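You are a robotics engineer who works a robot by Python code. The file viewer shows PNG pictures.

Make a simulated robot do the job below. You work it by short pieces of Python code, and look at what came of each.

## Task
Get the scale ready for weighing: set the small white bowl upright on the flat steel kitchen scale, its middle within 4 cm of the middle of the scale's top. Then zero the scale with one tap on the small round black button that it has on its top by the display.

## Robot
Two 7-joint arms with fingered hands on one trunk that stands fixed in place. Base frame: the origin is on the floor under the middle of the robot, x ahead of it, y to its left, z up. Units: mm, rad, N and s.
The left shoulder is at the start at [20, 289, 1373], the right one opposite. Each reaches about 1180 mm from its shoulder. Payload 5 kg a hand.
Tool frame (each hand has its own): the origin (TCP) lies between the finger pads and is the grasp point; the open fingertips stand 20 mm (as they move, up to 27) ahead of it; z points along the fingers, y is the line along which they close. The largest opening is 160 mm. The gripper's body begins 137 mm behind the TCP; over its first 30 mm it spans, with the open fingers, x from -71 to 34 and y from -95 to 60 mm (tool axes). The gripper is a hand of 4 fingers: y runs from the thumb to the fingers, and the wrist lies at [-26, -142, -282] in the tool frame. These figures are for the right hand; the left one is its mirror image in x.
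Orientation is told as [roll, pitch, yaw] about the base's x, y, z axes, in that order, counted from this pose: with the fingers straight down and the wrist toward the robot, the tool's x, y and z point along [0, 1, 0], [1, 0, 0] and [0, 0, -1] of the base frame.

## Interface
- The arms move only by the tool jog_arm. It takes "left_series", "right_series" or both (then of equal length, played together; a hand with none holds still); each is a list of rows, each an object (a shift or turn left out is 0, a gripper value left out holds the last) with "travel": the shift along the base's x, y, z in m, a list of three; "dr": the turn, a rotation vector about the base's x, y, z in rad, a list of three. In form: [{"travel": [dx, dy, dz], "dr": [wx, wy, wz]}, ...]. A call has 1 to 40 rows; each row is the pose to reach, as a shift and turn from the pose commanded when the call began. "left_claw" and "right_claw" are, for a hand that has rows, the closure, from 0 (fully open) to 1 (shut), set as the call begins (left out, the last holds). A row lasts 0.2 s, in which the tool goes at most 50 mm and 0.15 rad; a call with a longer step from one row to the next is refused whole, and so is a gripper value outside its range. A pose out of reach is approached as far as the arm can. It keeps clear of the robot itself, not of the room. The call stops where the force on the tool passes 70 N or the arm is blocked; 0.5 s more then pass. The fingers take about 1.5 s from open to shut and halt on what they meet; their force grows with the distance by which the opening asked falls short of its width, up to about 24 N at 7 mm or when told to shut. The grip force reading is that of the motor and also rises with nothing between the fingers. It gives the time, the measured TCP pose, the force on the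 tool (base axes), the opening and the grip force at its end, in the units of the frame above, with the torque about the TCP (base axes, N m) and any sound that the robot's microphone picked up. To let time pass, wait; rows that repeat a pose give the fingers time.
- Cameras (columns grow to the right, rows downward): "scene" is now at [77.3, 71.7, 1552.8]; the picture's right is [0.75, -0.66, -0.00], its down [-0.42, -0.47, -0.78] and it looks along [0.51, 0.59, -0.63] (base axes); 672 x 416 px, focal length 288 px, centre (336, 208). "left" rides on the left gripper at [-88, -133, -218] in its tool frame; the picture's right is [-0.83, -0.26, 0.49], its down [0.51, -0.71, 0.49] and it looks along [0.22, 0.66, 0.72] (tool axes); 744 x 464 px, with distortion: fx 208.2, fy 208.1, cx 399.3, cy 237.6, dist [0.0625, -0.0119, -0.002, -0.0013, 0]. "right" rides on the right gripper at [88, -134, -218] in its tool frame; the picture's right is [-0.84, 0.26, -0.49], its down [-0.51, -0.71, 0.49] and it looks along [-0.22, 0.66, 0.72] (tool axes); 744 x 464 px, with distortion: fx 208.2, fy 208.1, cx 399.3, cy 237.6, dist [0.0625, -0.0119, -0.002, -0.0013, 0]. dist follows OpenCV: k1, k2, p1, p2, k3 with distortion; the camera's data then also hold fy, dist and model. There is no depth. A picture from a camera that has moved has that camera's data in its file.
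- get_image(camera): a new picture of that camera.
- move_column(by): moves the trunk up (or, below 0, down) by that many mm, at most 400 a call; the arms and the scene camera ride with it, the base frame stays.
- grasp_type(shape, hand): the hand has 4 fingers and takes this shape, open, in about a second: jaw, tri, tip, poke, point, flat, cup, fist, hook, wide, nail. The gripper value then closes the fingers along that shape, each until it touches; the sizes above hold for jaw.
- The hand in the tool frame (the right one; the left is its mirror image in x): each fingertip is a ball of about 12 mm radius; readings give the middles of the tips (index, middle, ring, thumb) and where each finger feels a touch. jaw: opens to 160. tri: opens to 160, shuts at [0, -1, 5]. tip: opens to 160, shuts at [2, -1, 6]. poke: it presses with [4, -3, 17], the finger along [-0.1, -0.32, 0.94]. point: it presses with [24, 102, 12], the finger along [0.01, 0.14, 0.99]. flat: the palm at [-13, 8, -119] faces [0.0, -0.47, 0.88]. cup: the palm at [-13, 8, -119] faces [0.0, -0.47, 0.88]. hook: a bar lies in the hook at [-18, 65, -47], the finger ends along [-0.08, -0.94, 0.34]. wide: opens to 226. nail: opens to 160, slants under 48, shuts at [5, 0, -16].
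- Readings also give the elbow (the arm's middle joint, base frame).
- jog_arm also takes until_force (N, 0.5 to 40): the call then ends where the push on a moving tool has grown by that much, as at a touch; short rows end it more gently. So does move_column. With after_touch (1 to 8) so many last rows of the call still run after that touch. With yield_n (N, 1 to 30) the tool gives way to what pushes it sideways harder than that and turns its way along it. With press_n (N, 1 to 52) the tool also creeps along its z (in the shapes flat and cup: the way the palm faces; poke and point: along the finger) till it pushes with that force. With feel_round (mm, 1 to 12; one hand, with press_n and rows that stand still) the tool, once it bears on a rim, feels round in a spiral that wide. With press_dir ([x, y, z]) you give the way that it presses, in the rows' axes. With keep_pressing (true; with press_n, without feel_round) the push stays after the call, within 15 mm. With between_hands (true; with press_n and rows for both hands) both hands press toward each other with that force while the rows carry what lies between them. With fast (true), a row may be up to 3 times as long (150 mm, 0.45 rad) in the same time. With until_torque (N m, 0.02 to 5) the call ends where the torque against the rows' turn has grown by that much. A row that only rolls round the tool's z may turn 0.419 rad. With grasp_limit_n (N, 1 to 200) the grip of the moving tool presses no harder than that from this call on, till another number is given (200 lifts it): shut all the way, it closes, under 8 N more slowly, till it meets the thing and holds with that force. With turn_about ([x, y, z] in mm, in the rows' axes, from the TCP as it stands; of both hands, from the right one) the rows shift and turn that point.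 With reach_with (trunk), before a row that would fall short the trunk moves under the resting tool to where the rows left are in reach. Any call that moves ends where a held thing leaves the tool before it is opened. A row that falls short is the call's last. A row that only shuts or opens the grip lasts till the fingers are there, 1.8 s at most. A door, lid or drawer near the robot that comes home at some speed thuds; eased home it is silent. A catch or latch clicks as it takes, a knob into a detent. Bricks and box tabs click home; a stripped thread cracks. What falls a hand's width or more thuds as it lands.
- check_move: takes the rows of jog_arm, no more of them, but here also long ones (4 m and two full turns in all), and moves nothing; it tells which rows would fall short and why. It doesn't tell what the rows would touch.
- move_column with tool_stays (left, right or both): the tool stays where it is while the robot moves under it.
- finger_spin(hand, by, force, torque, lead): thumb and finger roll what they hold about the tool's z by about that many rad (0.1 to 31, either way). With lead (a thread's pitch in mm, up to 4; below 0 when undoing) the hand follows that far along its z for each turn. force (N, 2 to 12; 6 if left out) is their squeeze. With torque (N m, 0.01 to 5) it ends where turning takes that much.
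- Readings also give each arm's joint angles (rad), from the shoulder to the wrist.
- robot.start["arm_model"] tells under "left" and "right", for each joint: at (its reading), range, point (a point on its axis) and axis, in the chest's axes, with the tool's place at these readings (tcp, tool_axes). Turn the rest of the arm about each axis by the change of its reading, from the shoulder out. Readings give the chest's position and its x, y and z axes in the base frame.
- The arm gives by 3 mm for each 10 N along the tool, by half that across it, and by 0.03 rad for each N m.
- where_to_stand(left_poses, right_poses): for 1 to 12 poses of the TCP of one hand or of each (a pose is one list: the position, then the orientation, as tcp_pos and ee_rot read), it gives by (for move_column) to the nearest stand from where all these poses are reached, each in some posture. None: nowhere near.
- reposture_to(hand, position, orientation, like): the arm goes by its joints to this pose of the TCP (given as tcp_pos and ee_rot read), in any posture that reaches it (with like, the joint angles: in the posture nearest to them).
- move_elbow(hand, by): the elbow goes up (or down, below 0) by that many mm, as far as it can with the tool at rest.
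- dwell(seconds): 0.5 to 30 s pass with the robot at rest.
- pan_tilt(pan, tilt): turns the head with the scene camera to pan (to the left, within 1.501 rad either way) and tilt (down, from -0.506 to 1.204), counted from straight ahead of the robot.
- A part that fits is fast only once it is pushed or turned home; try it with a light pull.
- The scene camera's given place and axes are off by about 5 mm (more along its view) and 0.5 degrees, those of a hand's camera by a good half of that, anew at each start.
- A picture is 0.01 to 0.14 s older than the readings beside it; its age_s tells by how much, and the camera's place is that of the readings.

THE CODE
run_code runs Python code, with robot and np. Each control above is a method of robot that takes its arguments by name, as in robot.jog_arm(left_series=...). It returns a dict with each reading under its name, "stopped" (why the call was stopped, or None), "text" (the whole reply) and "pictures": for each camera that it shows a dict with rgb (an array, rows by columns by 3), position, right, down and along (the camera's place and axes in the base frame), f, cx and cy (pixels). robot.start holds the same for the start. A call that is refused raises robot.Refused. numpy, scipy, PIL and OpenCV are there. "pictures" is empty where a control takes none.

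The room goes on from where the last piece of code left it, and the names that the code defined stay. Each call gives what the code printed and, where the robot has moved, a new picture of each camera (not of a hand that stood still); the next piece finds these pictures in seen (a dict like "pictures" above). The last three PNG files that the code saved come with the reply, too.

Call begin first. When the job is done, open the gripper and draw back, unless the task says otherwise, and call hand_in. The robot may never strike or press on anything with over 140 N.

Request:
begin()

```text
The code runs in /workdir/runs/start0.
t: 0.0
left_tcp_pos: [412.7, 569.1, 1145.9]
left_ee_rot: [-0.002, 0.001, 0.0]
left_contact_force: [0.3, 0.4, -0.6]
left_wrist_torque: [-0.01, -0.04, -0.02]
left_grip_width: 159.5
left_grip_force: 0.0
left_shape: jaw
left_fingertips: [[-10.7, 91.0, 5.5], [19.0, 92.5, 6.3], [47.9, 93.2, -0.1], [-0.1, -92.5, 3.2]]
left_joint angles: [2.777, 0.126, -0.939, 2.361, -1.529, 0.702, 0.82]
left_elbow: [196.8, 374.5, 1776.6]
right_tcp_pos: [596.8, 71.7, 1175.3]
right_ee_rot: [-0.003, 0.003, 0.003]
right_contact_force: [0.1, -0.4, -0.8]
right_wrist_torque: [-0.01, -0.01, 0.03]
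right_grip_width: 159.7
right_grip_force: 0.1
right_shape: jaw
right_fingertips: [[11.1, 90.3, 4.6], [-19.0, 92.3, 5.7], [-48.7, 93.4, -0.5], [-0.2, -92.7, 3.6]]
right_joint angles: [2.459, 0.012, 0.881, 1.936, 1.571, 0.848, -1.304]
right_elbow: [319.0, -269.3, 1706.3]
trunk travel left (down, up): [-375.0, 315.0]
chest position: [8.3, 4.8, 1373.0]
chest axes: [[1.0, 0.0004, -0.0057], [-0.0004, 1.0, -0.0031], [0.0057, 0.0031, 1.0]]
head pan, tilt: [0.853, 0.675]
at 0 s; pictures: scene, right, left
```

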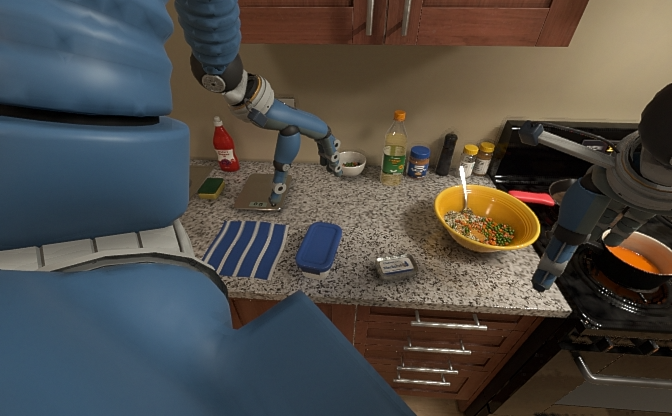

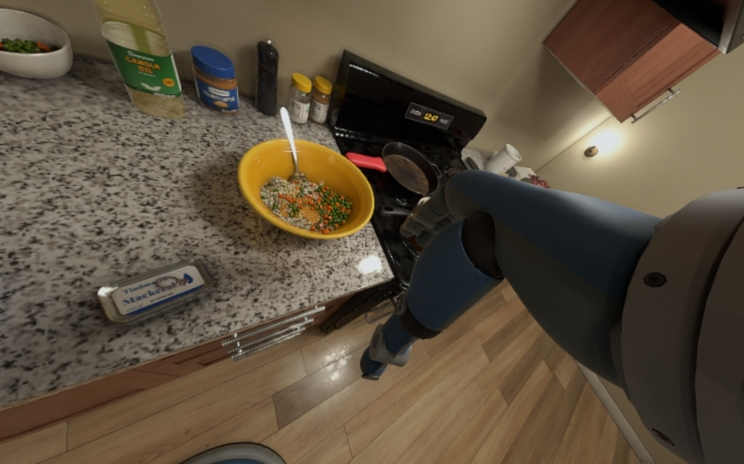

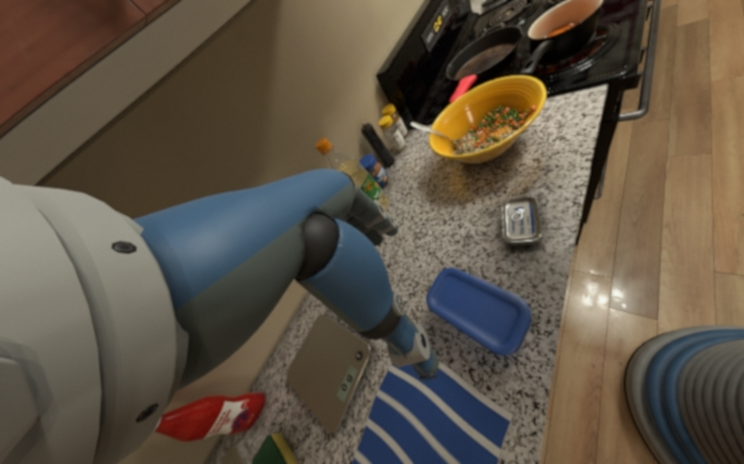

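```python
import cv2, json
from PIL import Image
from scipy.spatial.transform import Rotation as R
S=robot.start
print(S.keys())
for k,p in S['pictures'].items():
    print(k,{a:(b if a!='rgb' else b.shape) for a,b in p.items()})
print(S['arm_model'])
def save(p,name,box=None,sc=3):
    im=p['rgb'] if isinstance(p,dict) else p
    if box: im=im[box[1]:box[3],box[0]:box[2]]
    Image.fromarray(np.asarray(im,dtype=np.uint8)).resize((int(im.shape[1]*sc),int(im.shape[0]*sc)),Image.BICUBIC).save(name)
P0=S['pictures']
save(P0['scene'],'a.png',(180,90,440,300),5)
save(P0['left'],'b.png',(230,280,430,464),5)
save(P0['right'],'c.png',(0,0,200,130),5)
```

```text
dict_keys(['stopped', 'text', 't', 'left_tcp_pos', 'left_ee_rot', 'left_contact_force', 'left_wrist_torque', 'left_grip_width', 'left_grip_force', 'left_shape', 'left_fingertips', 'left_joint angles', 'left_elbow', 'right_tcp_pos', 'right_ee_rot', 'right_contact_force', 'right_wrist_torque', 'right_grip_width', 'right_grip_force', 'right_shape', 'right_fingertips', 'right_joint angles', 'right_elbow', 'trunk travel left (down, up)', 'chest position', 'chest axes', 'head pan, tilt', 'pictures', 'arm_model'])
scene {'position': array([  77.3,   71.7, 1552.8]), 'right': array([ 0.7539, -0.657 , -0.0023]), 'down': array([-0.4156, -0.4741, -0.7762]), 'along': array([ 0.5089,  0.5861, -0.6304]), 'f': 288.1, 'cx': 336.0, 'cy': 208.0, 'age_s': 0.035, 'rgb': (416, 672, 3)}
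right {'position': array([ 462.8,  158.4, 1393.7]), 'right': array([ 0.2602, -0.8337,  0.4871]), 'down': array([-0.7097, -0.5072, -0.489 ]), 'along': array([ 0.6548, -0.2185, -0.7236]), 'f': 208.2, 'cx': 399.3, 'cy': 237.6, 'fy': 208.1, 'dist': array([ 0.0625, -0.0119, -0.002 , -0.0013,  0.    ]), 'model': 'radial', 'age_s': 0.026, 'rgb': (464, 744, 3)}
left {'position': array([ 280.2,  481.9, 1363.9]), 'right': array([-0.2602, -0.8356, -0.4839]), 'down': array([-0.7101,  0.5052, -0.4905]), 'along': array([ 0.6543,  0.2159, -0.7248]), 'f': 208.2, 'cx': 399.3, 'cy': 237.6, 'fy': 208.1, 'dist': array([ 0.0625, -0.0119, -0.002 , -0.0013,  0.    ]), 'model': 'radial', 'age_s': 0.015, 'rgb': (464, 744, 3)}
{'left': {'at': [2.77734, 0.12514, -0.93899, 2.36195, -1.52821, 0.7025, 0.8203], 'range': [[-1.15192, 2.96706], [-0.40143, 2.56563], [-2.56563, 2.56563], [0.03491, 2.51327], [-2.86234, 2.86234], [-2.00713, 2.00713], [-3.00197, 3.00197]], 'point': [[12.1, 204.0, 1.6], [12.1, 284.9, 1.9], [58.8, 301.2, 126.6], [185.7, 367.2, 407.2], [222.3, 452.9, 307.4], [255.0, 586.7, 62.8], [288.6, 587.0, 19.2]], 'axis': [[0.0, -1.0, -0.0031], [-0.9364, -0.0011, 0.3508], [-0.3481, -0.1219, -0.9295], [-0.7815, 0.5854, 0.2159], [-0.1165, -0.4768, 0.8712], [-0.579, -0.6801, -0.4497], [-0.6103, -0.0042, 0.7922]], 'slides': [False, False, False, False, False, False, False], 'tcp': [400.5, 561.8, -217.7], 'tool_axes': [[-0.0006, 1.0, 0.0048], [0.9999, 0.0005, 0.0107], [0.0107, 0.0049, -0.9999]]}, 'right': {'at': [2.45952, 0.01274, 0.88122, 1.93574, 1.57097, 0.84858, -1.30359], 'range': [[-1.15192, 2.96706], [-0.40143, 2.56563], [-2.56563, 2.56563], [0.03491, 2.51327], [-2.86234, 2.86234], [-2.00713, 2.00713], [-3.00197, 3.00197]], 'point': [[12.1, -212.4, 0.4], [12.1, -293.3, 0.1], [96.1, -295.3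, 104.7], [309.4, -273.2, 335.4], [368.4, -168.1, 271.1], [437.4, 36.0, 91.2], [470.9, 36.2, 47.6]], 'axis': [[0.0, -1.0, -0.0031], [0.7799, 0.0019, -0.6259], [0.6259, -0.0151, 0.7798], [-0.5966, 0.6347, 0.4911], [0.2459, 0.7271, -0.641], [-0.7641, -0.2615, -0.5898], [0.6101, 0.0044, -0.7923]], 'slides': [False, False, False, False, False, False, False], 'tcp': [582.7, 63.9, -189.1], 'tool_axes': [[-0.0007, 1.0, 0.0051], [0.9999, 0.0006, 0.0104], [0.0104, 0.0051, -0.9999]]}}
at 0 s; pictures: a.png, b.png, c.png
```

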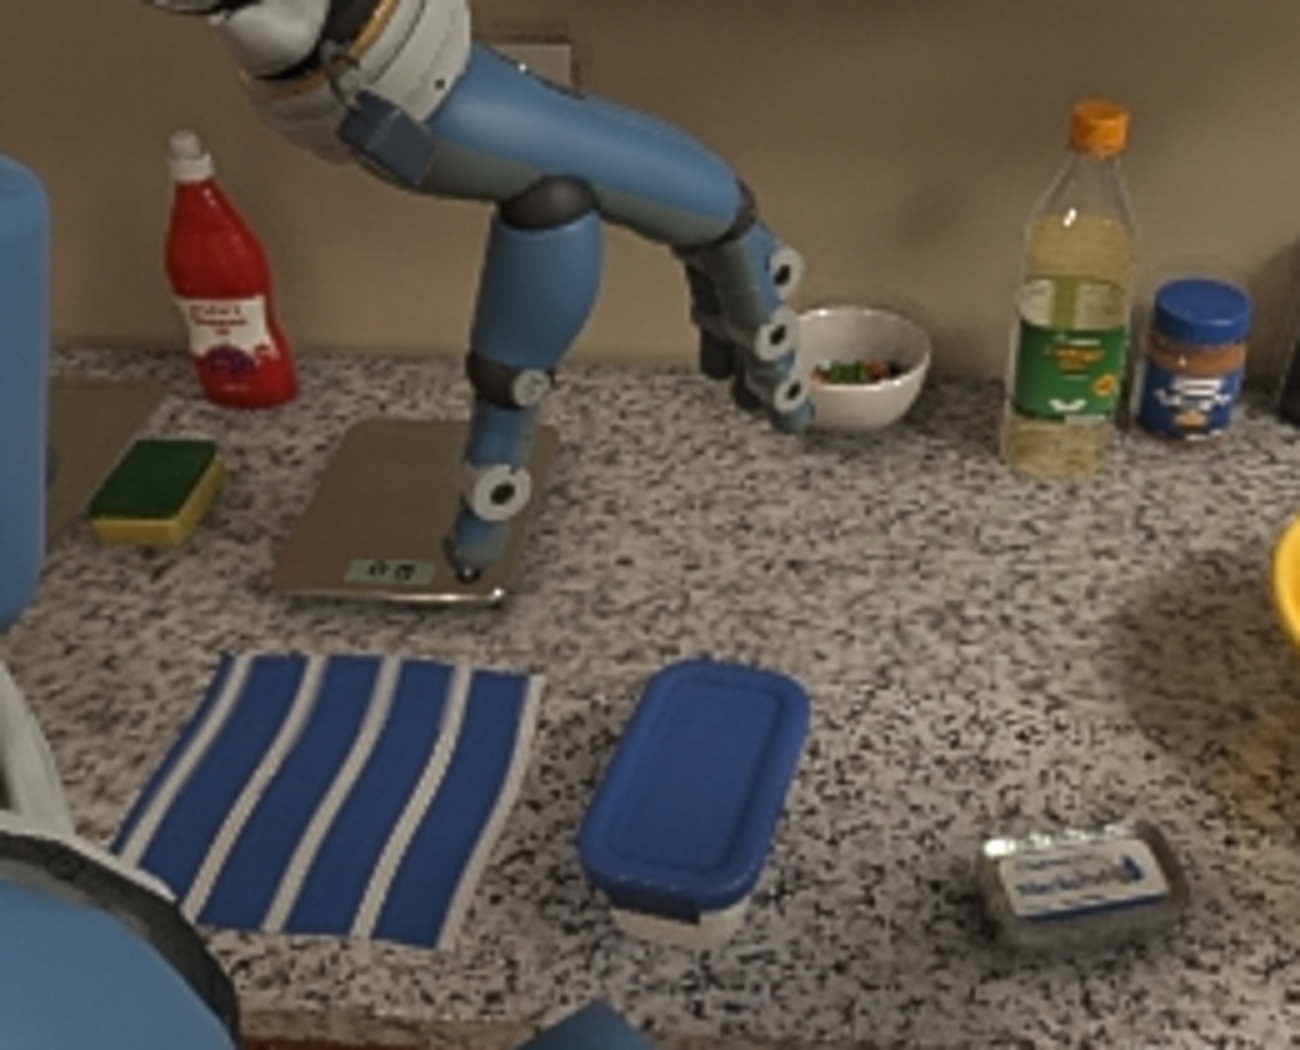

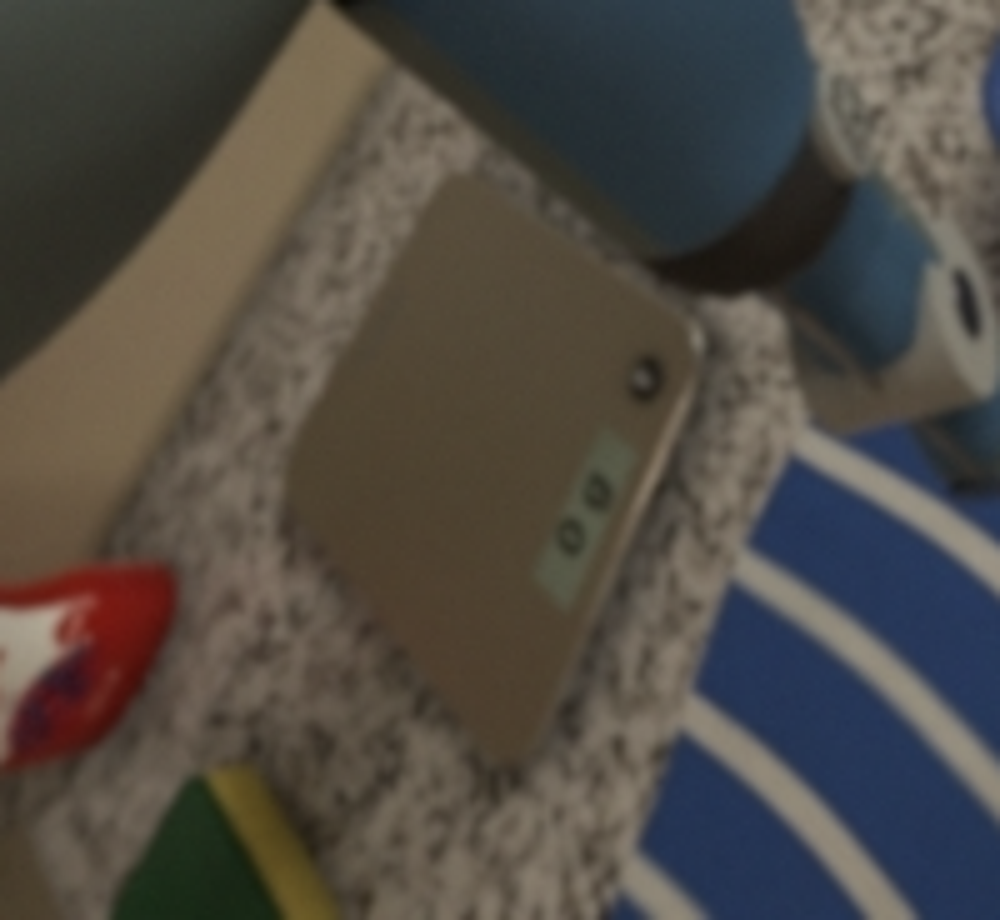

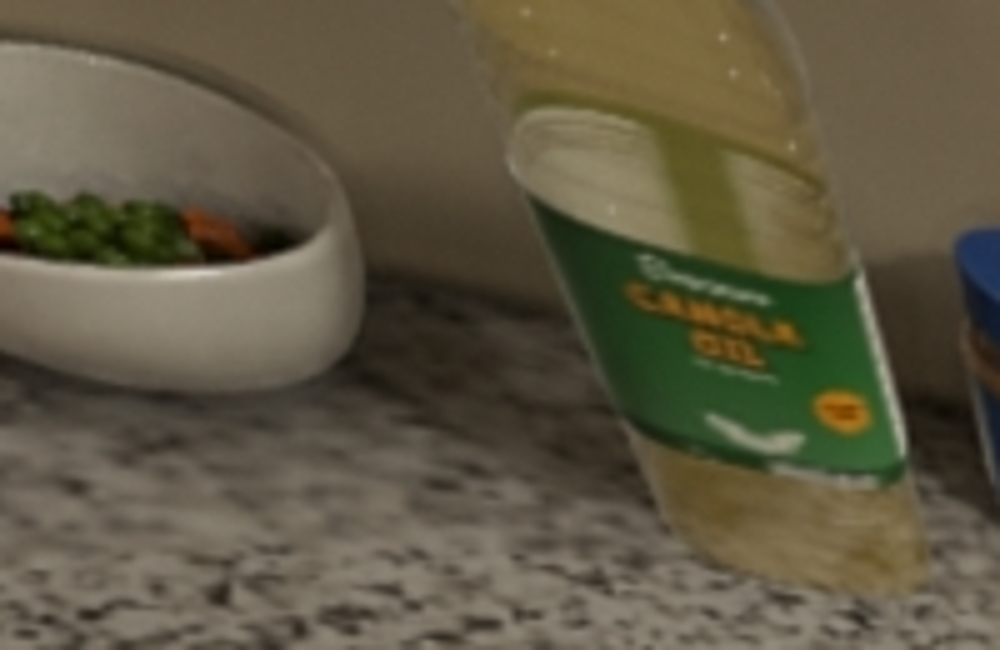

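```python
def Kd(p):
    K=np.array([[p['f'],0,p['cx']],[0,p.get('fy',p['f']),p['cy']],[0,0,1.]])
    d=np.array(p['dist'],float) if 'dist' in p else np.zeros(5)
    return K,d
def Rc(p): return np.array([p['right'],p['down'],p['along']]).T
def ray(p,u,v):
    K,d=Kd(p)
    x=cv2.undistortPointsIter(np.array([[[u,v]]],float),K,d,None,None,(cv2.TERM_CRITERIA_COUNT|cv2.TERM_CRITERIA_EPS,100,1e-9))[0,0]
    r=Rc(p)@np.array([x[0],x[1],1.]); return np.array(p['position'],float),r/np.linalg.norm(r)
def onz(p,u,v,z):
    o,r=ray(p,u,v); return o+r*(z-o[2])/r[2]
def proj(p,X):
    X=np.atleast_2d(np.array(X,float)); K,d=Kd(p)
    Xc=(X-p['position'])@Rc(p)
    return cv2.projectPoints(Xc,np.zeros(3),np.zeros(3),K,d)[0][:,0]
def tri(obs):
    A=np.zeros((3,3));b=np.zeros(3);rs=[]
    for p,u,v in obs:
        o,r=ray(p,u,v);M=np.eye(3)-np.outer(r,r);A+=M;b+=M@o;rs.append((o,M))
    X=np.linalg.solve(A,b)
    return X,[round(float(np.linalg.norm(M@(X-o))),1) for o,M in rs]
np.set_printoptions(precision=1,suppress=True)
sc,le,ri=P0['scene'],P0['left'],P0['right']
print('button',tri([(sc,180+467/5,90+573/5),(le,230+646/5,280+378/5)]))
print('disp',tri([(sc,180+390/5,90+572/5),(le,230+585/5,280+518/5)]))
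print('tin',tri([(sc,180+1078/5,90+878/5),(le,520,220),(ri,157,291)]))
print('oilcap',tri([(sc,400,114),(le,324,146)]))
print('pbcap',tri([(sc,420.5,150.5),(ri,213,59),(le,369,161)]))
print('counter corner',tri([(sc,571,312),(ri,394,277),(le,608,85)]))
for z in (880,900,920):
    print(z,[onz(sc,u,v,z) for u,v in [(235,297),(400,306),(571,312),(200,160),(380,166),(490,174),(351,174)]])
```

```text
button (array([417. , 779.1, 954. ]), [2.4, 2.4])
disp (array([381. , 820.6, 948.4]), [2.0, 2.0])
tin (array([528.9, 347.8, 940.5]), [1.3, 1.0, 1.9])
oilcap (array([ 862.5,  646.1, 1180.9]), [6.5, 6.5])
pbcap (array([ 950.3,  591.3, 1034.7]), [8.0, 3.0, 6.8])
counter corner (array([763.1, -13.3, 909.5]), [0.5, 0.3, 0.5])
880 [array([167.2, 590.2, 880. ]), array([479.5, 281.4, 880. ]), array([795.3, -17.5, 880. ]), array([ 376.4, 1384. ,  880. ]), array([967.2, 793. , 880. ]), array([1274.5,  434.1,  880. ]), array([822.9, 830.6, 880. ])]
900 [array([164.6, 574.8, 900. ]), array([467.5, 275.1, 900. ]), array([774. , -14.8, 900. ]), array([ 367.5, 1345. ,  900. ]), array([940.8, 771.5, 900. ]), array([1238.9,  423.3,  900. ]), array([800.7, 808. , 900. ])]
920 [array([161.9, 559.4, 920. ]), array([455.6, 268.9, 920. ]), array([752.6, -12.2, 920. ]), array([ 358.6, 1306. ,  920. ]), array([914.3, 750.1, 920. ]), array([1203.3,  412.5,  920. ]), array([778.5, 785.4, 920. ])]
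at 0 s; pictures: none, as the robot has not moved
```

```python
r=robot.pan_tilt(pan=0.80,tilt=0.2)
print(r['text'])
P1=robot.get_image(camera='scene')['pictures']['scene']
save(P1,'a.png',None,2)
save(le,'b.png',None,2)
```

```text
t: 1.3
left_tcp_pos: [412.7, 568.8, 1146.0]
left_ee_rot: [-0.002, 0.003, 0.0]
left_contact_force: [-0.2, 0.5, 0.5]
left_wrist_torque: [-0.02, 0.02, -0.02]
left_grip_width: 159.5
left_grip_force: 0.0
left_shape: jaw
left_fingertips: [[-10.7, 91.0, 5.5], [19.0, 92.5, 6.3], [47.9, 93.2, -0.1], [-0.1, -92.5, 3.2]]
left_joint angles: [2.777, 0.126, -0.939, 2.361, -1.531, 0.703, 0.824]
left_elbow: [196.8, 374.5, 1776.6]
right_tcp_pos: [597.0, 70.1, 1174.7]
right_ee_rot: [-0.003, 0.003, 0.003]
right_contact_force: [-0.1, 0.1, -0.5]
right_wrist_torque: [-0.01, 0.02, 0.0]
right_grip_width: 159.7
right_grip_force: 0.1
right_shape: jaw
right_fingertips: [[11.1, 90.3, 4.6], [-19.0, 92.3, 5.7], [-48.7, 93.4, -0.5], [-0.2, -92.7, 3.6]]
right_joint angles: [2.459, 0.014, 0.881, 1.936, 1.573, 0.848, -1.307]
right_elbow: [319.0, -269.3, 1706.3]
trunk travel left (down, up): [-375.0, 315.0]
chest position: [8.1, 4.7, 1373.0]
chest axes: [[1.0, 0.0, -0.0057], [0.0, 1.0, -0.003], [0.0057, 0.003, 1.0]]
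head pan, tilt: [0.801, 0.202]
at 1 s; pictures: scene, a.png, b.png
```

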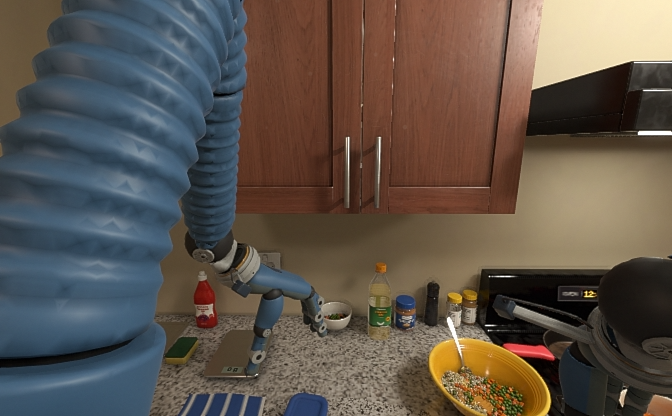

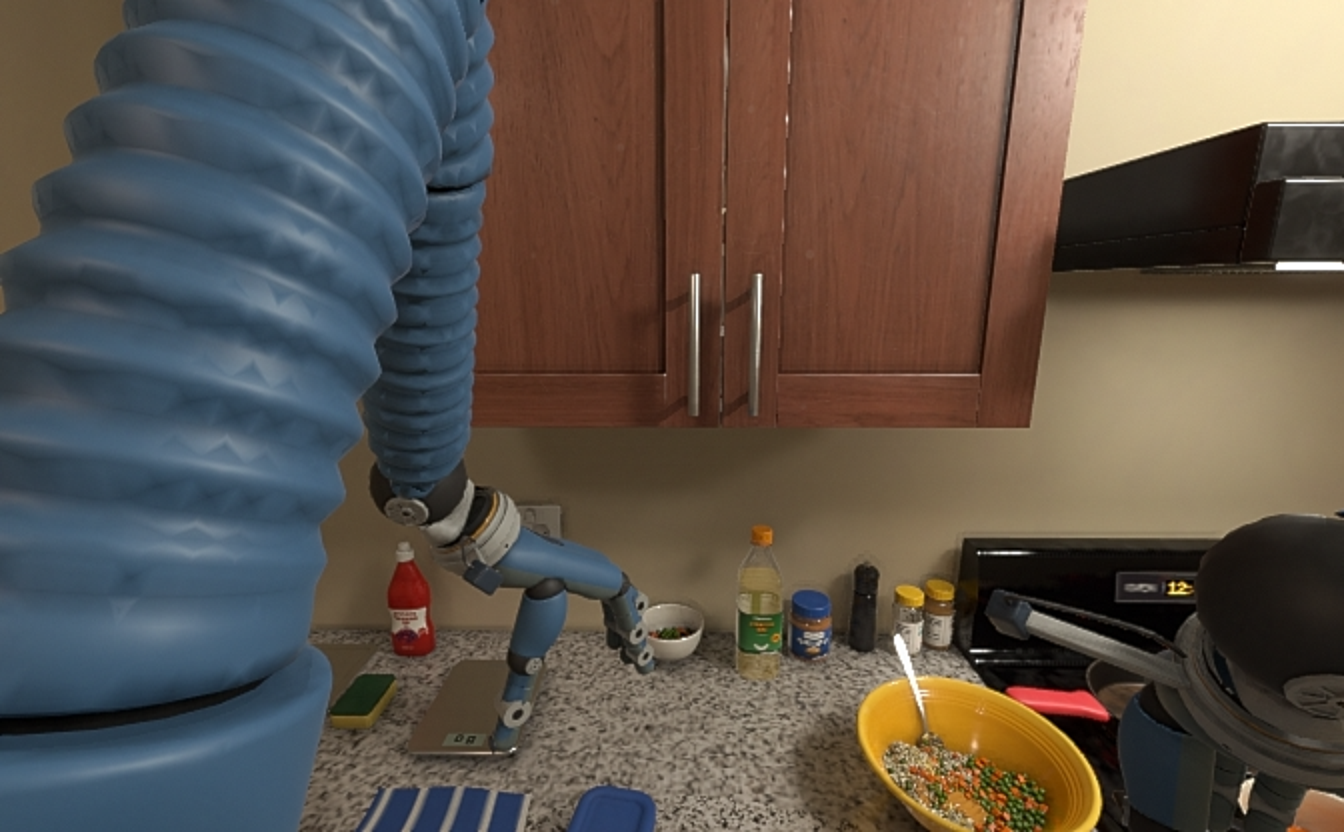

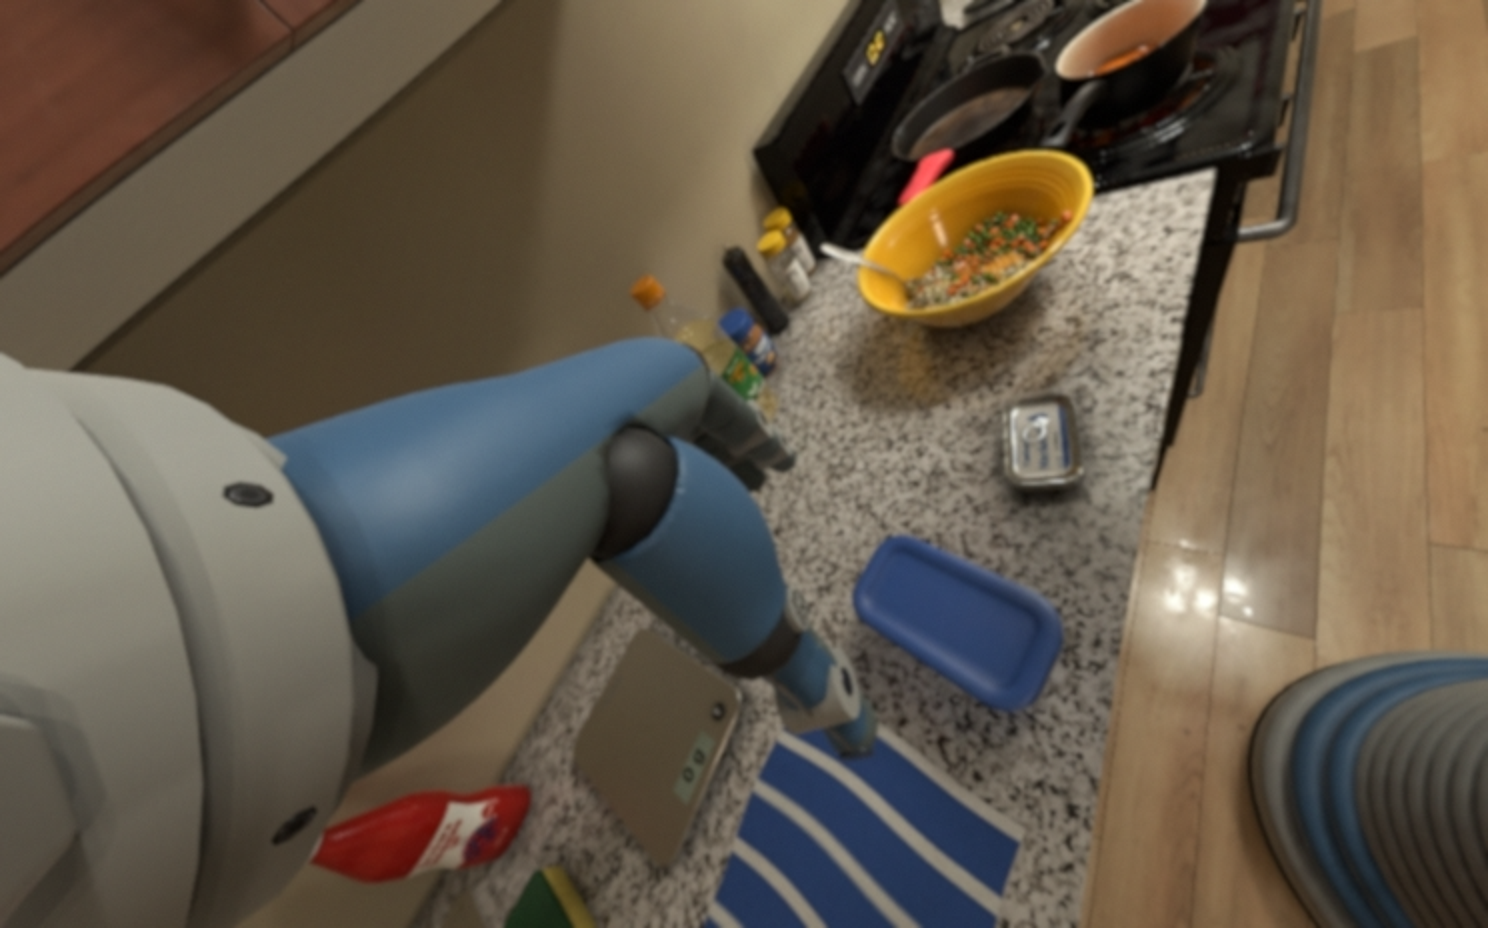

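```python
print('door gap bottom',tri([(P1,720/2,427/2),(le,294/2,52/2)]))
# counter edge line from left cam & scene
for z in (905,912,920):
    pts=[onz(le,u/2,v/2,z) for u,v in [(1215,170),(1153,490),(1120,700),(1085,920)]]+[onz(sc,u,v,z) for u,v in [(235,297),(400,305),(571,312)]]
    print(z,pts)
# wall line
print([onz(P1,u/2,v/2,912) for u,v in [(350,630),(580,630),(720,632),(885,632)]])
print([onz(le,u/2,v/2,912) for u,v in [(615,592),(500,775),(410,925)]])
print([onz(ri,u,v,912) for u,v in [(75,55),(110,62),(188,80)]])
```

```text
door gap bottom (array([ 709.8,  641.6, 1419.1]), [25.1, 25.1])
905 [array([768.1, -17.7, 905. ]), array([447. , 299.2, 905. ]), array([311.3, 433.2, 905. ]), array([210.6, 536.6, 905. ]), array([163.9, 570.9, 905. ]), array([466.8, 275.4, 905. ]), array([768.7, -14.2, 905. ])]
912 [array([760.7, -10.1, 912. ]), array([444.5, 302. , 912. ]), array([310.8, 434. , 912. ]), array([211.6, 535.7, 912. ]), array([163. , 565.5, 912. ]), array([462.6, 273.2, 912. ]), array([761.2, -13.2, 912. ])]
920 [array([752.2,  -1.4, 920. ]), array([441.6, 305.2, 920. ]), array([310.2, 434.8, 920. ]), array([212.8, 534.8, 920. ]), array([161.9, 559.4, 920. ]), array([457.8, 270.7, 920. ]), array([752.6, -12.2, 920. ])]
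[array([ 357.9, 1321.6,  912. ]), array([701.7, 985.9, 912. ]), array([905. , 777.2, 912. ]), array([1149.2,  538.8,  912. ])]
[array([676.5, 980.7, 912. ]), array([ 491.6, 1182.6,  912. ]), array([ 371.6, 1301.8,  912. ])]
[array([862.3, 804.4, 912. ]), array([896.5, 774.4, 912. ]), array([984.1, 691.3, 912. ])]
at 1 s; pictures: none, as the robot has not moved
```

```python
eu=np.array([1,-1,0])/2**.5; ev=np.array([1,1,0])/2**.5; ez=np.array([0,0,1.])
M=np.array([eu,ev,ez])   # base->counter
def C(X): return M@np.array(X,float)
def B(c): return M.T@np.array(c,float)
def line2(p,u,v):
    o,r=ray(p,u,v);return C(o),C(r)
def isect(a,b):
    (o1,r1),(o2,r2)=a,b
    t=np.linalg.solve(np.array([r1[1:],-r2[1:]]).T,(o2-o1)[1:])
    return o1+t[0]*r1,o2+t[1]*r2
for uv in [(360/2,2/2),(294/2,52/2),(2/2,275/2)]:
    print(isect(line2(P1,360,213.5),line2(le,*uv)))
print('back', [ (lambda o,r:o+r*(1183-o[1])/r[1])(*line2(le,u/2,v/2)) for u,v in [(500,2),(80,365)]])
for v in (830,850):
  print([ (lambda o,r:o+r*(v-o[1])/r[1])(*line2(P1,a/2,b/2)) for a,b in [(720,427),(1030,427),(695,415),(755,415),(695,275)]])
print('shoulder',C([20,289,1373]),'tcp',C(S['left_tcp_pos']),'elbow',C(S['left_elbow']),'button',C([417,779,950]))
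print('bowl',[C(onz(sc,u,v,z)) for u,v,z in [(351,174,912),(351,159,975),(366,160,975)]])
print('oil',C([862.5,646,1181]), C(onz(sc,391,183,912)))
```

```text
(array([  61.7,  875.1, 1420.7]), array([  37.6,  875.1, 1420.7]))
(array([  61.8,  875.6, 1420.6]), array([  -5.2,  875.6, 1420.6]))
(array([  61.8,  876.1, 1420.5]), array([-147.7,  876.1, 1420.5]))
back [array([ 332. , 1183. , 1421.5]), array([-187. , 1183. , 1418.5])]
[array([  58.6,  830. , 1431.2]), array([ 449.9,  830. , 1431.8]), array([  26.6,  830. , 1446.8]), array([ 102.7,  830. , 1446.9]), array([  25.5,  830. , 1619.5])]
[array([  60. ,  850. , 1426.5]), array([ 462.3,  850. , 1427.1]), array([  27.1,  850. , 1442.6]), array([ 105.3,  850. , 1442.7]), array([  26. ,  850. , 1620.1])]
shoulder [-190.2  218.5 1373. ] tcp [-110.6  694.2 1145.9] elbow [-125.7  404.  1776.6] button [-256.   845.7  950. ]
bowl [array([  -5. , 1118.5,  912. ]), array([  -7.3, 1131. ,  975. ]), array([  52.8, 1126.8,  975. ])]
oil [ 153.1 1066.7 1181. ] [ 154.4 1062.8  912. ]
at 1 s; pictures: none, as the robot has not moved
```

```python
R0=np.array([[0,1,0],[1,0,0],[0,0,-1.]]).T
def Rt(rpy): return R.from_euler('xyz',rpy).as_matrix()@R0
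def rpy(Rm): return R.from_matrix(Rm@R0.T).as_euler('xyz')
def ori(a,psi):
    # a: lean toward the wall (deg); psi: yaw of closing line from +u (deg, ccw)
    a=np.radians(a)
    y=eu; z=ev*np.sin(a)-ez*np.cos(a); x=np.cross(y,z)
    return R.from_rotvec([0,0,np.radians(psi)]).as_matrix()@np.array([x,y,z]).T
last=r
def pose(h='left'): return np.array(last[h+'_tcp_pos'],float),Rt(last[h+'_ee_rot'])
def rows(pc,Rm=None,step=25,rstep=0.08,h='left',ease=True,n=None):
    p,Rn=pose(h)
    d=B(pc)-p
    w=np.zeros(3) if Rm is None else R.from_matrix(Rm@Rn.T).as_rotvec()
    k=1.5 if ease else 1
    if n is None: n=int(np.ceil(max(np.linalg.norm(d)/step*k,np.linalg.norm(w)/rstep*k,1)))
    s=np.arange(1,n+1)/n
    if ease: s=3*s**2-2*s**3
    return [{'travel':(d*t/1000).tolist(),'dr':(w*t).tolist()} for t in s]
def rep():
    p,Rn=pose()
    print('t',last['t'],'stop',last['stopped'],'tcp',C(p),'F',C(last['left_contact_force']),'T',np.round(C(last['left_wrist_torque'])*1000),'w',last['left_grip_width'],'gf',last['left_grip_force'])
    print('  elbow',C(last['left_elbow']),'wrist',C(p+Rn@np.array([26,-142,-282])),'q',last['left_joint angles'],'chest',last['chest position'])
    for l in last['text'].split('\n'):
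        if any(k in l.lower() for k in ('sound','touch','short','heard','stopp')): print('  >>',l)
def go(pc,Rm=None,step=25,rstep=0.08,ease=True,hold=0,n=None,**kw):
    global last
    rw=rows(pc,Rm,step,rstep,ease=ease,n=n); rw+= [rw[-1]]*hold
    last=robot.jog_arm(left_series=rw,**kw); rep(); return last
def chk(wps):
    p,Rn=pose(); rw=[]
    for pc,Rm in wps:
        rw.append({'travel':((B(pc)-p)/1000).tolist(),'dr':R.from_matrix(Rm@Rn.T).as_rotvec().tolist()})
    print(robot.check_move(left_series=rw)['text'])
for a,psi in [(30,-10),(25,-10),(35,0)]:
    Rg=ori(a,psi)
    print(a,psi,np.round(rpy(Rg),2).tolist(),'wrist',C(B([-5,1120,955])+Rg@np.array([26,-142,-282])))
    chk([([-150,780,1130],Rg),([-5,1000,1080],Rg),([-5,1120,955],Rg),([-5,1080,1020],Rg),([-320,940,1020],Rg),([-320,940,985],Rg)])
```

```text
30 -10 [0.52, 0.0, -0.96] wrist [-165.4 1028.  1212.2]
every row is in reach
left fingertips at the last pose, as now bent (base frame): [[484.0, 811.0, 977.0], [507.0, 825.0, 991.0], [525.0, 837.0, 1011.0], [386.0, 967.0, 984.0]]
25 -10 [0.44, 0.0, -0.96] wrist [-161.4 1050.5 1221.6]
every row is in reach
left fingertips at the last pose, as now bent (base frame): [[484.0, 811.0, 978.0], [507.0, 826.0, 989.0], [527.0, 838.0, 1007.0], [386.0, 967.0, 984.0]]
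35 0 [0.61, 0.0, -0.79] wrist [-147.   979.5 1200.9]
every row is in reach
left fingertips at the last pose, as now bent (base frame): [[498.0, 821.0, 976.0], [516.0, 838.0, 993.0], [531.0, 852.0, 1014.0], [374.0, 957.0, 984.0]]
at 1 s; pictures: scene
```

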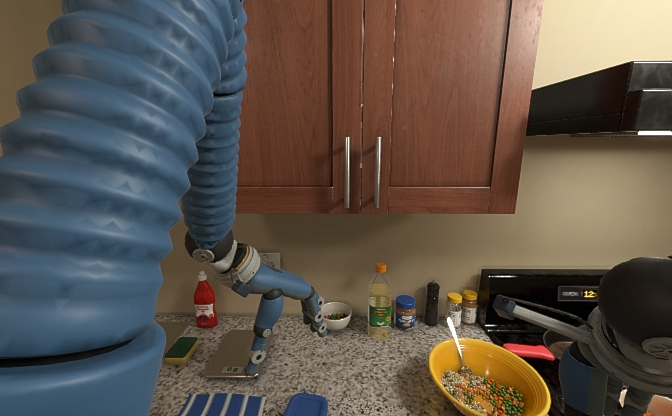

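```python
Rg=ori(30,-10)
last=robot.pan_tilt(pan=0.95,tilt=0.55)
go([-330,740,1140],Rg,step=35,rstep=0.1)
```

```text
t 7.2 stop None tcp [-329.6  738.6 1141.3] F [-0.7 -0.6 -0.4] T [ 42.  28. -40.] w 159.5 gf 0.0
  elbow [-228.5  518.7 1704.5] wrist [-491.1  647.5 1398.1] q [2.653, 0.494, -1.428, 2.018, -1.911, 1.372, -0.297] chest [6.0, 7.1, 1372.8]
at 7 s; pictures: scene, left
```

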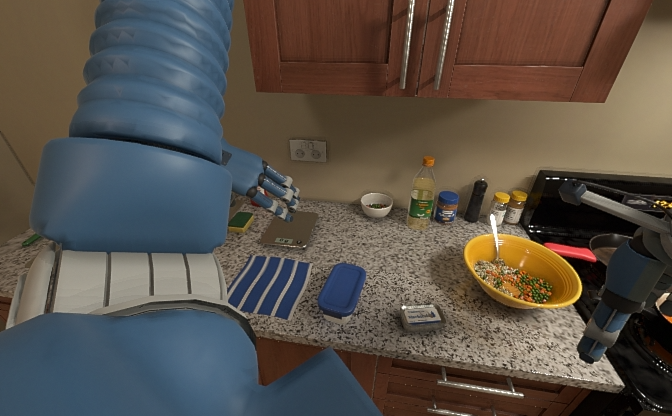

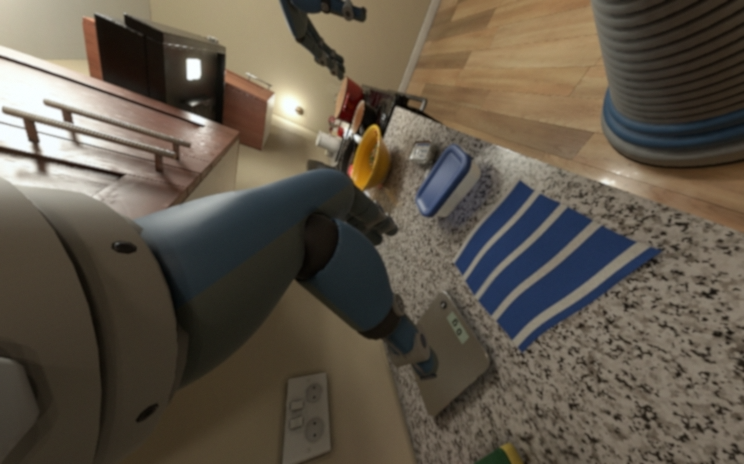

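```python
P2=dict(seen)
save(P2['scene'],'a.png',(350,180,410,230),16)
save(P2['scene'],'b.png',(250,200,330,260),14)
save(P2['left'],'c.png',(390,275,510,430),7)
```

```text
at 7 s; pictures: a.png, b.png, c.png
```

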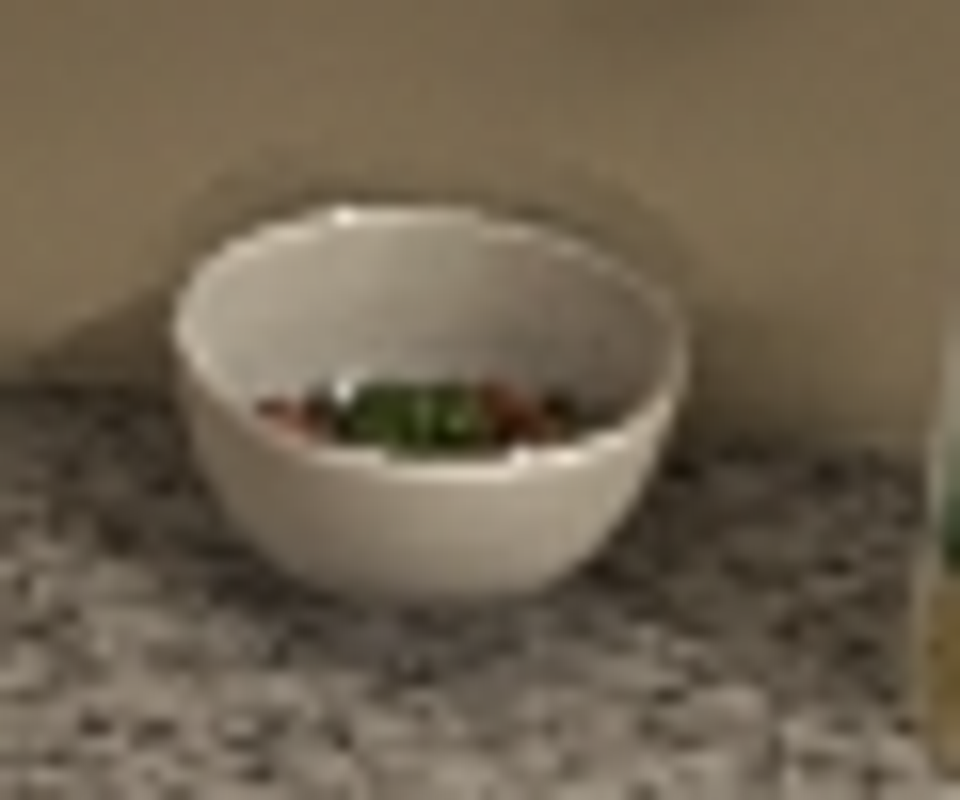

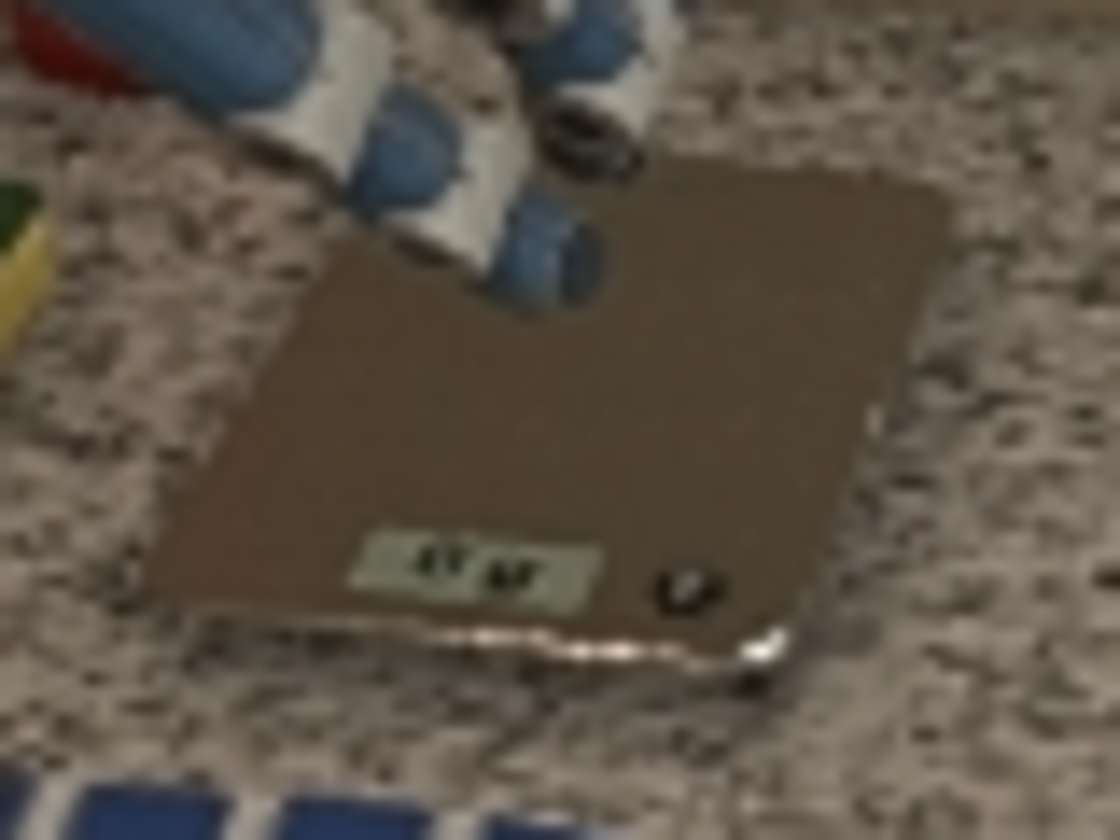

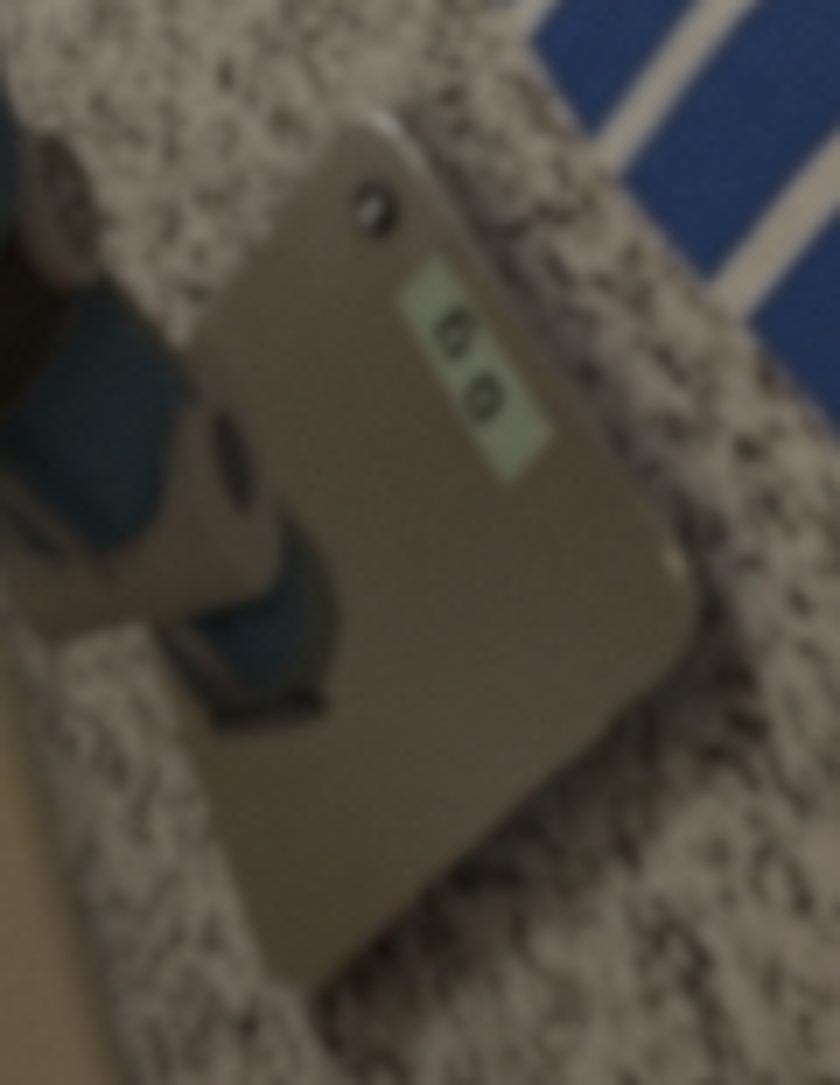

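```python
from scipy.optimize import least_squares
s2,l2=P2['scene'],P2['left']
def pts(p,box,sc,L): return [(p,box[0]+a/sc,box[1]+b/sc) for a,b in L]
rimS=pts(s2,(350,180),16,[(175,325),(210,255),(340,207),(450,207),(580,240),(660,290),(690,350),(660,420),(560,468),(450,480),(330,462),(220,405)])
rimR=pts(ri,(0,0),5,[(5,40),(100,50),(200,82),(290,135),(338,185),(335,228),(290,262),(200,278),(100,274),(5,260)])
def fitrim(obs,x0=(-5,1120,975,57)):
    def f(x):
        o=[]
        for p,a,b in obs:
            q=C(onz(p,a,b,x[2])); o.append(np.hypot(q[0]-x[0],q[1]-x[1])-x[3])
        return o
    s=least_squares(f,x0); return s.x,np.round(s.fun,1)
print(fitrim(rimS+rimR))
btn=[(s2,250+686/14,200+592/14),(l2,390+375/7,275+208/7),(le,230+646/5,280+378/5)]
X,e=tri(btn);print('btn',C(X),e); X,e=tri(btn[1:]);print('btn left only',C(X),e)
dc={'FL':[(s2,250+348/14,200+588/14),(l2,390+553/7,275+435/7),(le,230+567/5,280+610/5)],
'FR':[(s2,250+580/14,200+613/14),(l2,390+441/7,275+256/7),(le,230+638/5,280+455/5)],
'BL':[(s2,250+378/14,200+528/14),(l2,390+512/7,275+487/7),(le,230+533/5,280+572/5)],
'BR':[(s2,250+603/14,200+547/14),(l2,390+396/7,275+298/7),(le,230+603/5,280+428/5)]}
for k,o in dc.items():
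    X,e=tri(o);print(k,C(X),e)
for z in (935,945):
    print(z,'scene',[C(onz(*o,z)) for o in pts(s2,(250,200),14,[(125,600),(785,665),(965,185),(340,240)])])
    print(z,'left0',[C(onz(*o,z)) for o in pts(le,(230,280),5,[(512,785),(710,320),(455,160),(278,490)])])
    print(z,'left2',[C(onz(*o,z)) for o in pts(l2,(390,275),7,[(725,625),(370,90),(290,1015)])])
print('wall',[C(onz(s2,u,v,912)) for u,v in [(351,180+390/16),(406,180+455/16)]], [C(onz(l2,390+u/7,275+v/7,912)) for u,v in [(5,660),(125,1070)]])
```

```text
(array([  -9.1, 1113.4,  979.8,   65.9]), array([-1.2,  3.9,  7.7,  7. ,  4. ,  1.1, -2.4, -4.1, -3.9, -3. , -2.8,
       -3.4, -8.8, -5.6, -3.8, -2.9,  0.1,  1.7,  4.6,  5.8,  4.2,  1.7]))
btn [-261.8  860.6  935.5] [3.7, 3.0, 3.0]
btn left only [-260.   863.2  929.8] [1.2, 1.2]
FL [-345.6  849.7  934.2] [3.9, 3.2, 2.9]
FR [-287.2  850.7  932.6] [4.1, 3.2, 2.6]
BL [-346.1  874.2  933.1] [4.9, 4.6, 3.7]
BR [-286.9  871.2  936.8] [4.6, 3.4, 3.0]
935 scene [array([-401.5,  840.5,  935. ]), array([-233.7,  842.8,  935. ]), array([-236.5, 1059.9,  935. ]), array([-404.4, 1003.4,  935. ])]
935 left0 [array([-394.8,  839.3,  935. ]), array([-225.6,  841.6,  935. ]), array([-228.4, 1046.8,  935. ]), array([-394.7, 1042.8,  935. ])]
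935 left2 [array([-403.1,  832.1,  935. ]), array([-236. ,  833.8,  935. ]), array([-402.3, 1041.2,  935. ])]
945 scene [array([-395.3,  828.9,  945. ]), array([-230.1,  831.1,  945. ]), array([-232.9, 1044.8,  945. ]), array([-398. ,  989.2,  945. ])]
945 left0 [array([-388.9,  832.3,  945. ]), array([-223.7,  834.5,  945. ]), array([-226.4, 1034.9,  945. ]), array([-388.8, 1031. ,  945. ])]
945 left2 [array([-405.6,  824.9,  945. ]), array([-243.3,  826.6,  945. ]), array([-404.9, 1028. ,  945. ])]
wall [array([-121.4, 1187.4,  912. ]), array([ 115.2, 1192. ,  912. ])] [array([-240.9, 1174. ,  912. ]), array([-376.1, 1170.5,  912. ])]
at 7 s; pictures: none, as the robot has not moved
```

```python
last=robot.move_column(by=-130,tool_stays='both'); rep()
print(last['right_tcp_pos'],last['right_elbow'])
last=robot.move_elbow(hand='left',by=-120); rep()
```

```text
t 9.8 stop None tcp [-329.4  738.8 1141.8] F [ 0.9 -0.6 -0.5] T [-7. -7. 10.] w 159.5 gf 0.1
  elbow [-185.3  461.7 1617.3] wrist [-490.8  648.2 1398.9] q [2.709, 0.309, -1.548, 1.946, -2.011, 1.543, -0.084] chest [6.4, 5.1, 1242.8]
[596.4, 70.9, 1174.9] [278.1, -309.5, 1606.4]
t 11.8 stop None tcp [-329.6  738.3 1141.1] F [-0.6 -0.6 -0.2] T [  7.  64. -20.] w 159.5 gf 0.0
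  elbow [ -92.5  574.7 1497.6] wrist [-490.8  647.  1398.1] q [2.229, 0.346, -1.747, 1.95, -1.737, 2.011, -0.236] chest [6.8, 5.6, 1242.1]
at 12 s; pictures: scene
```

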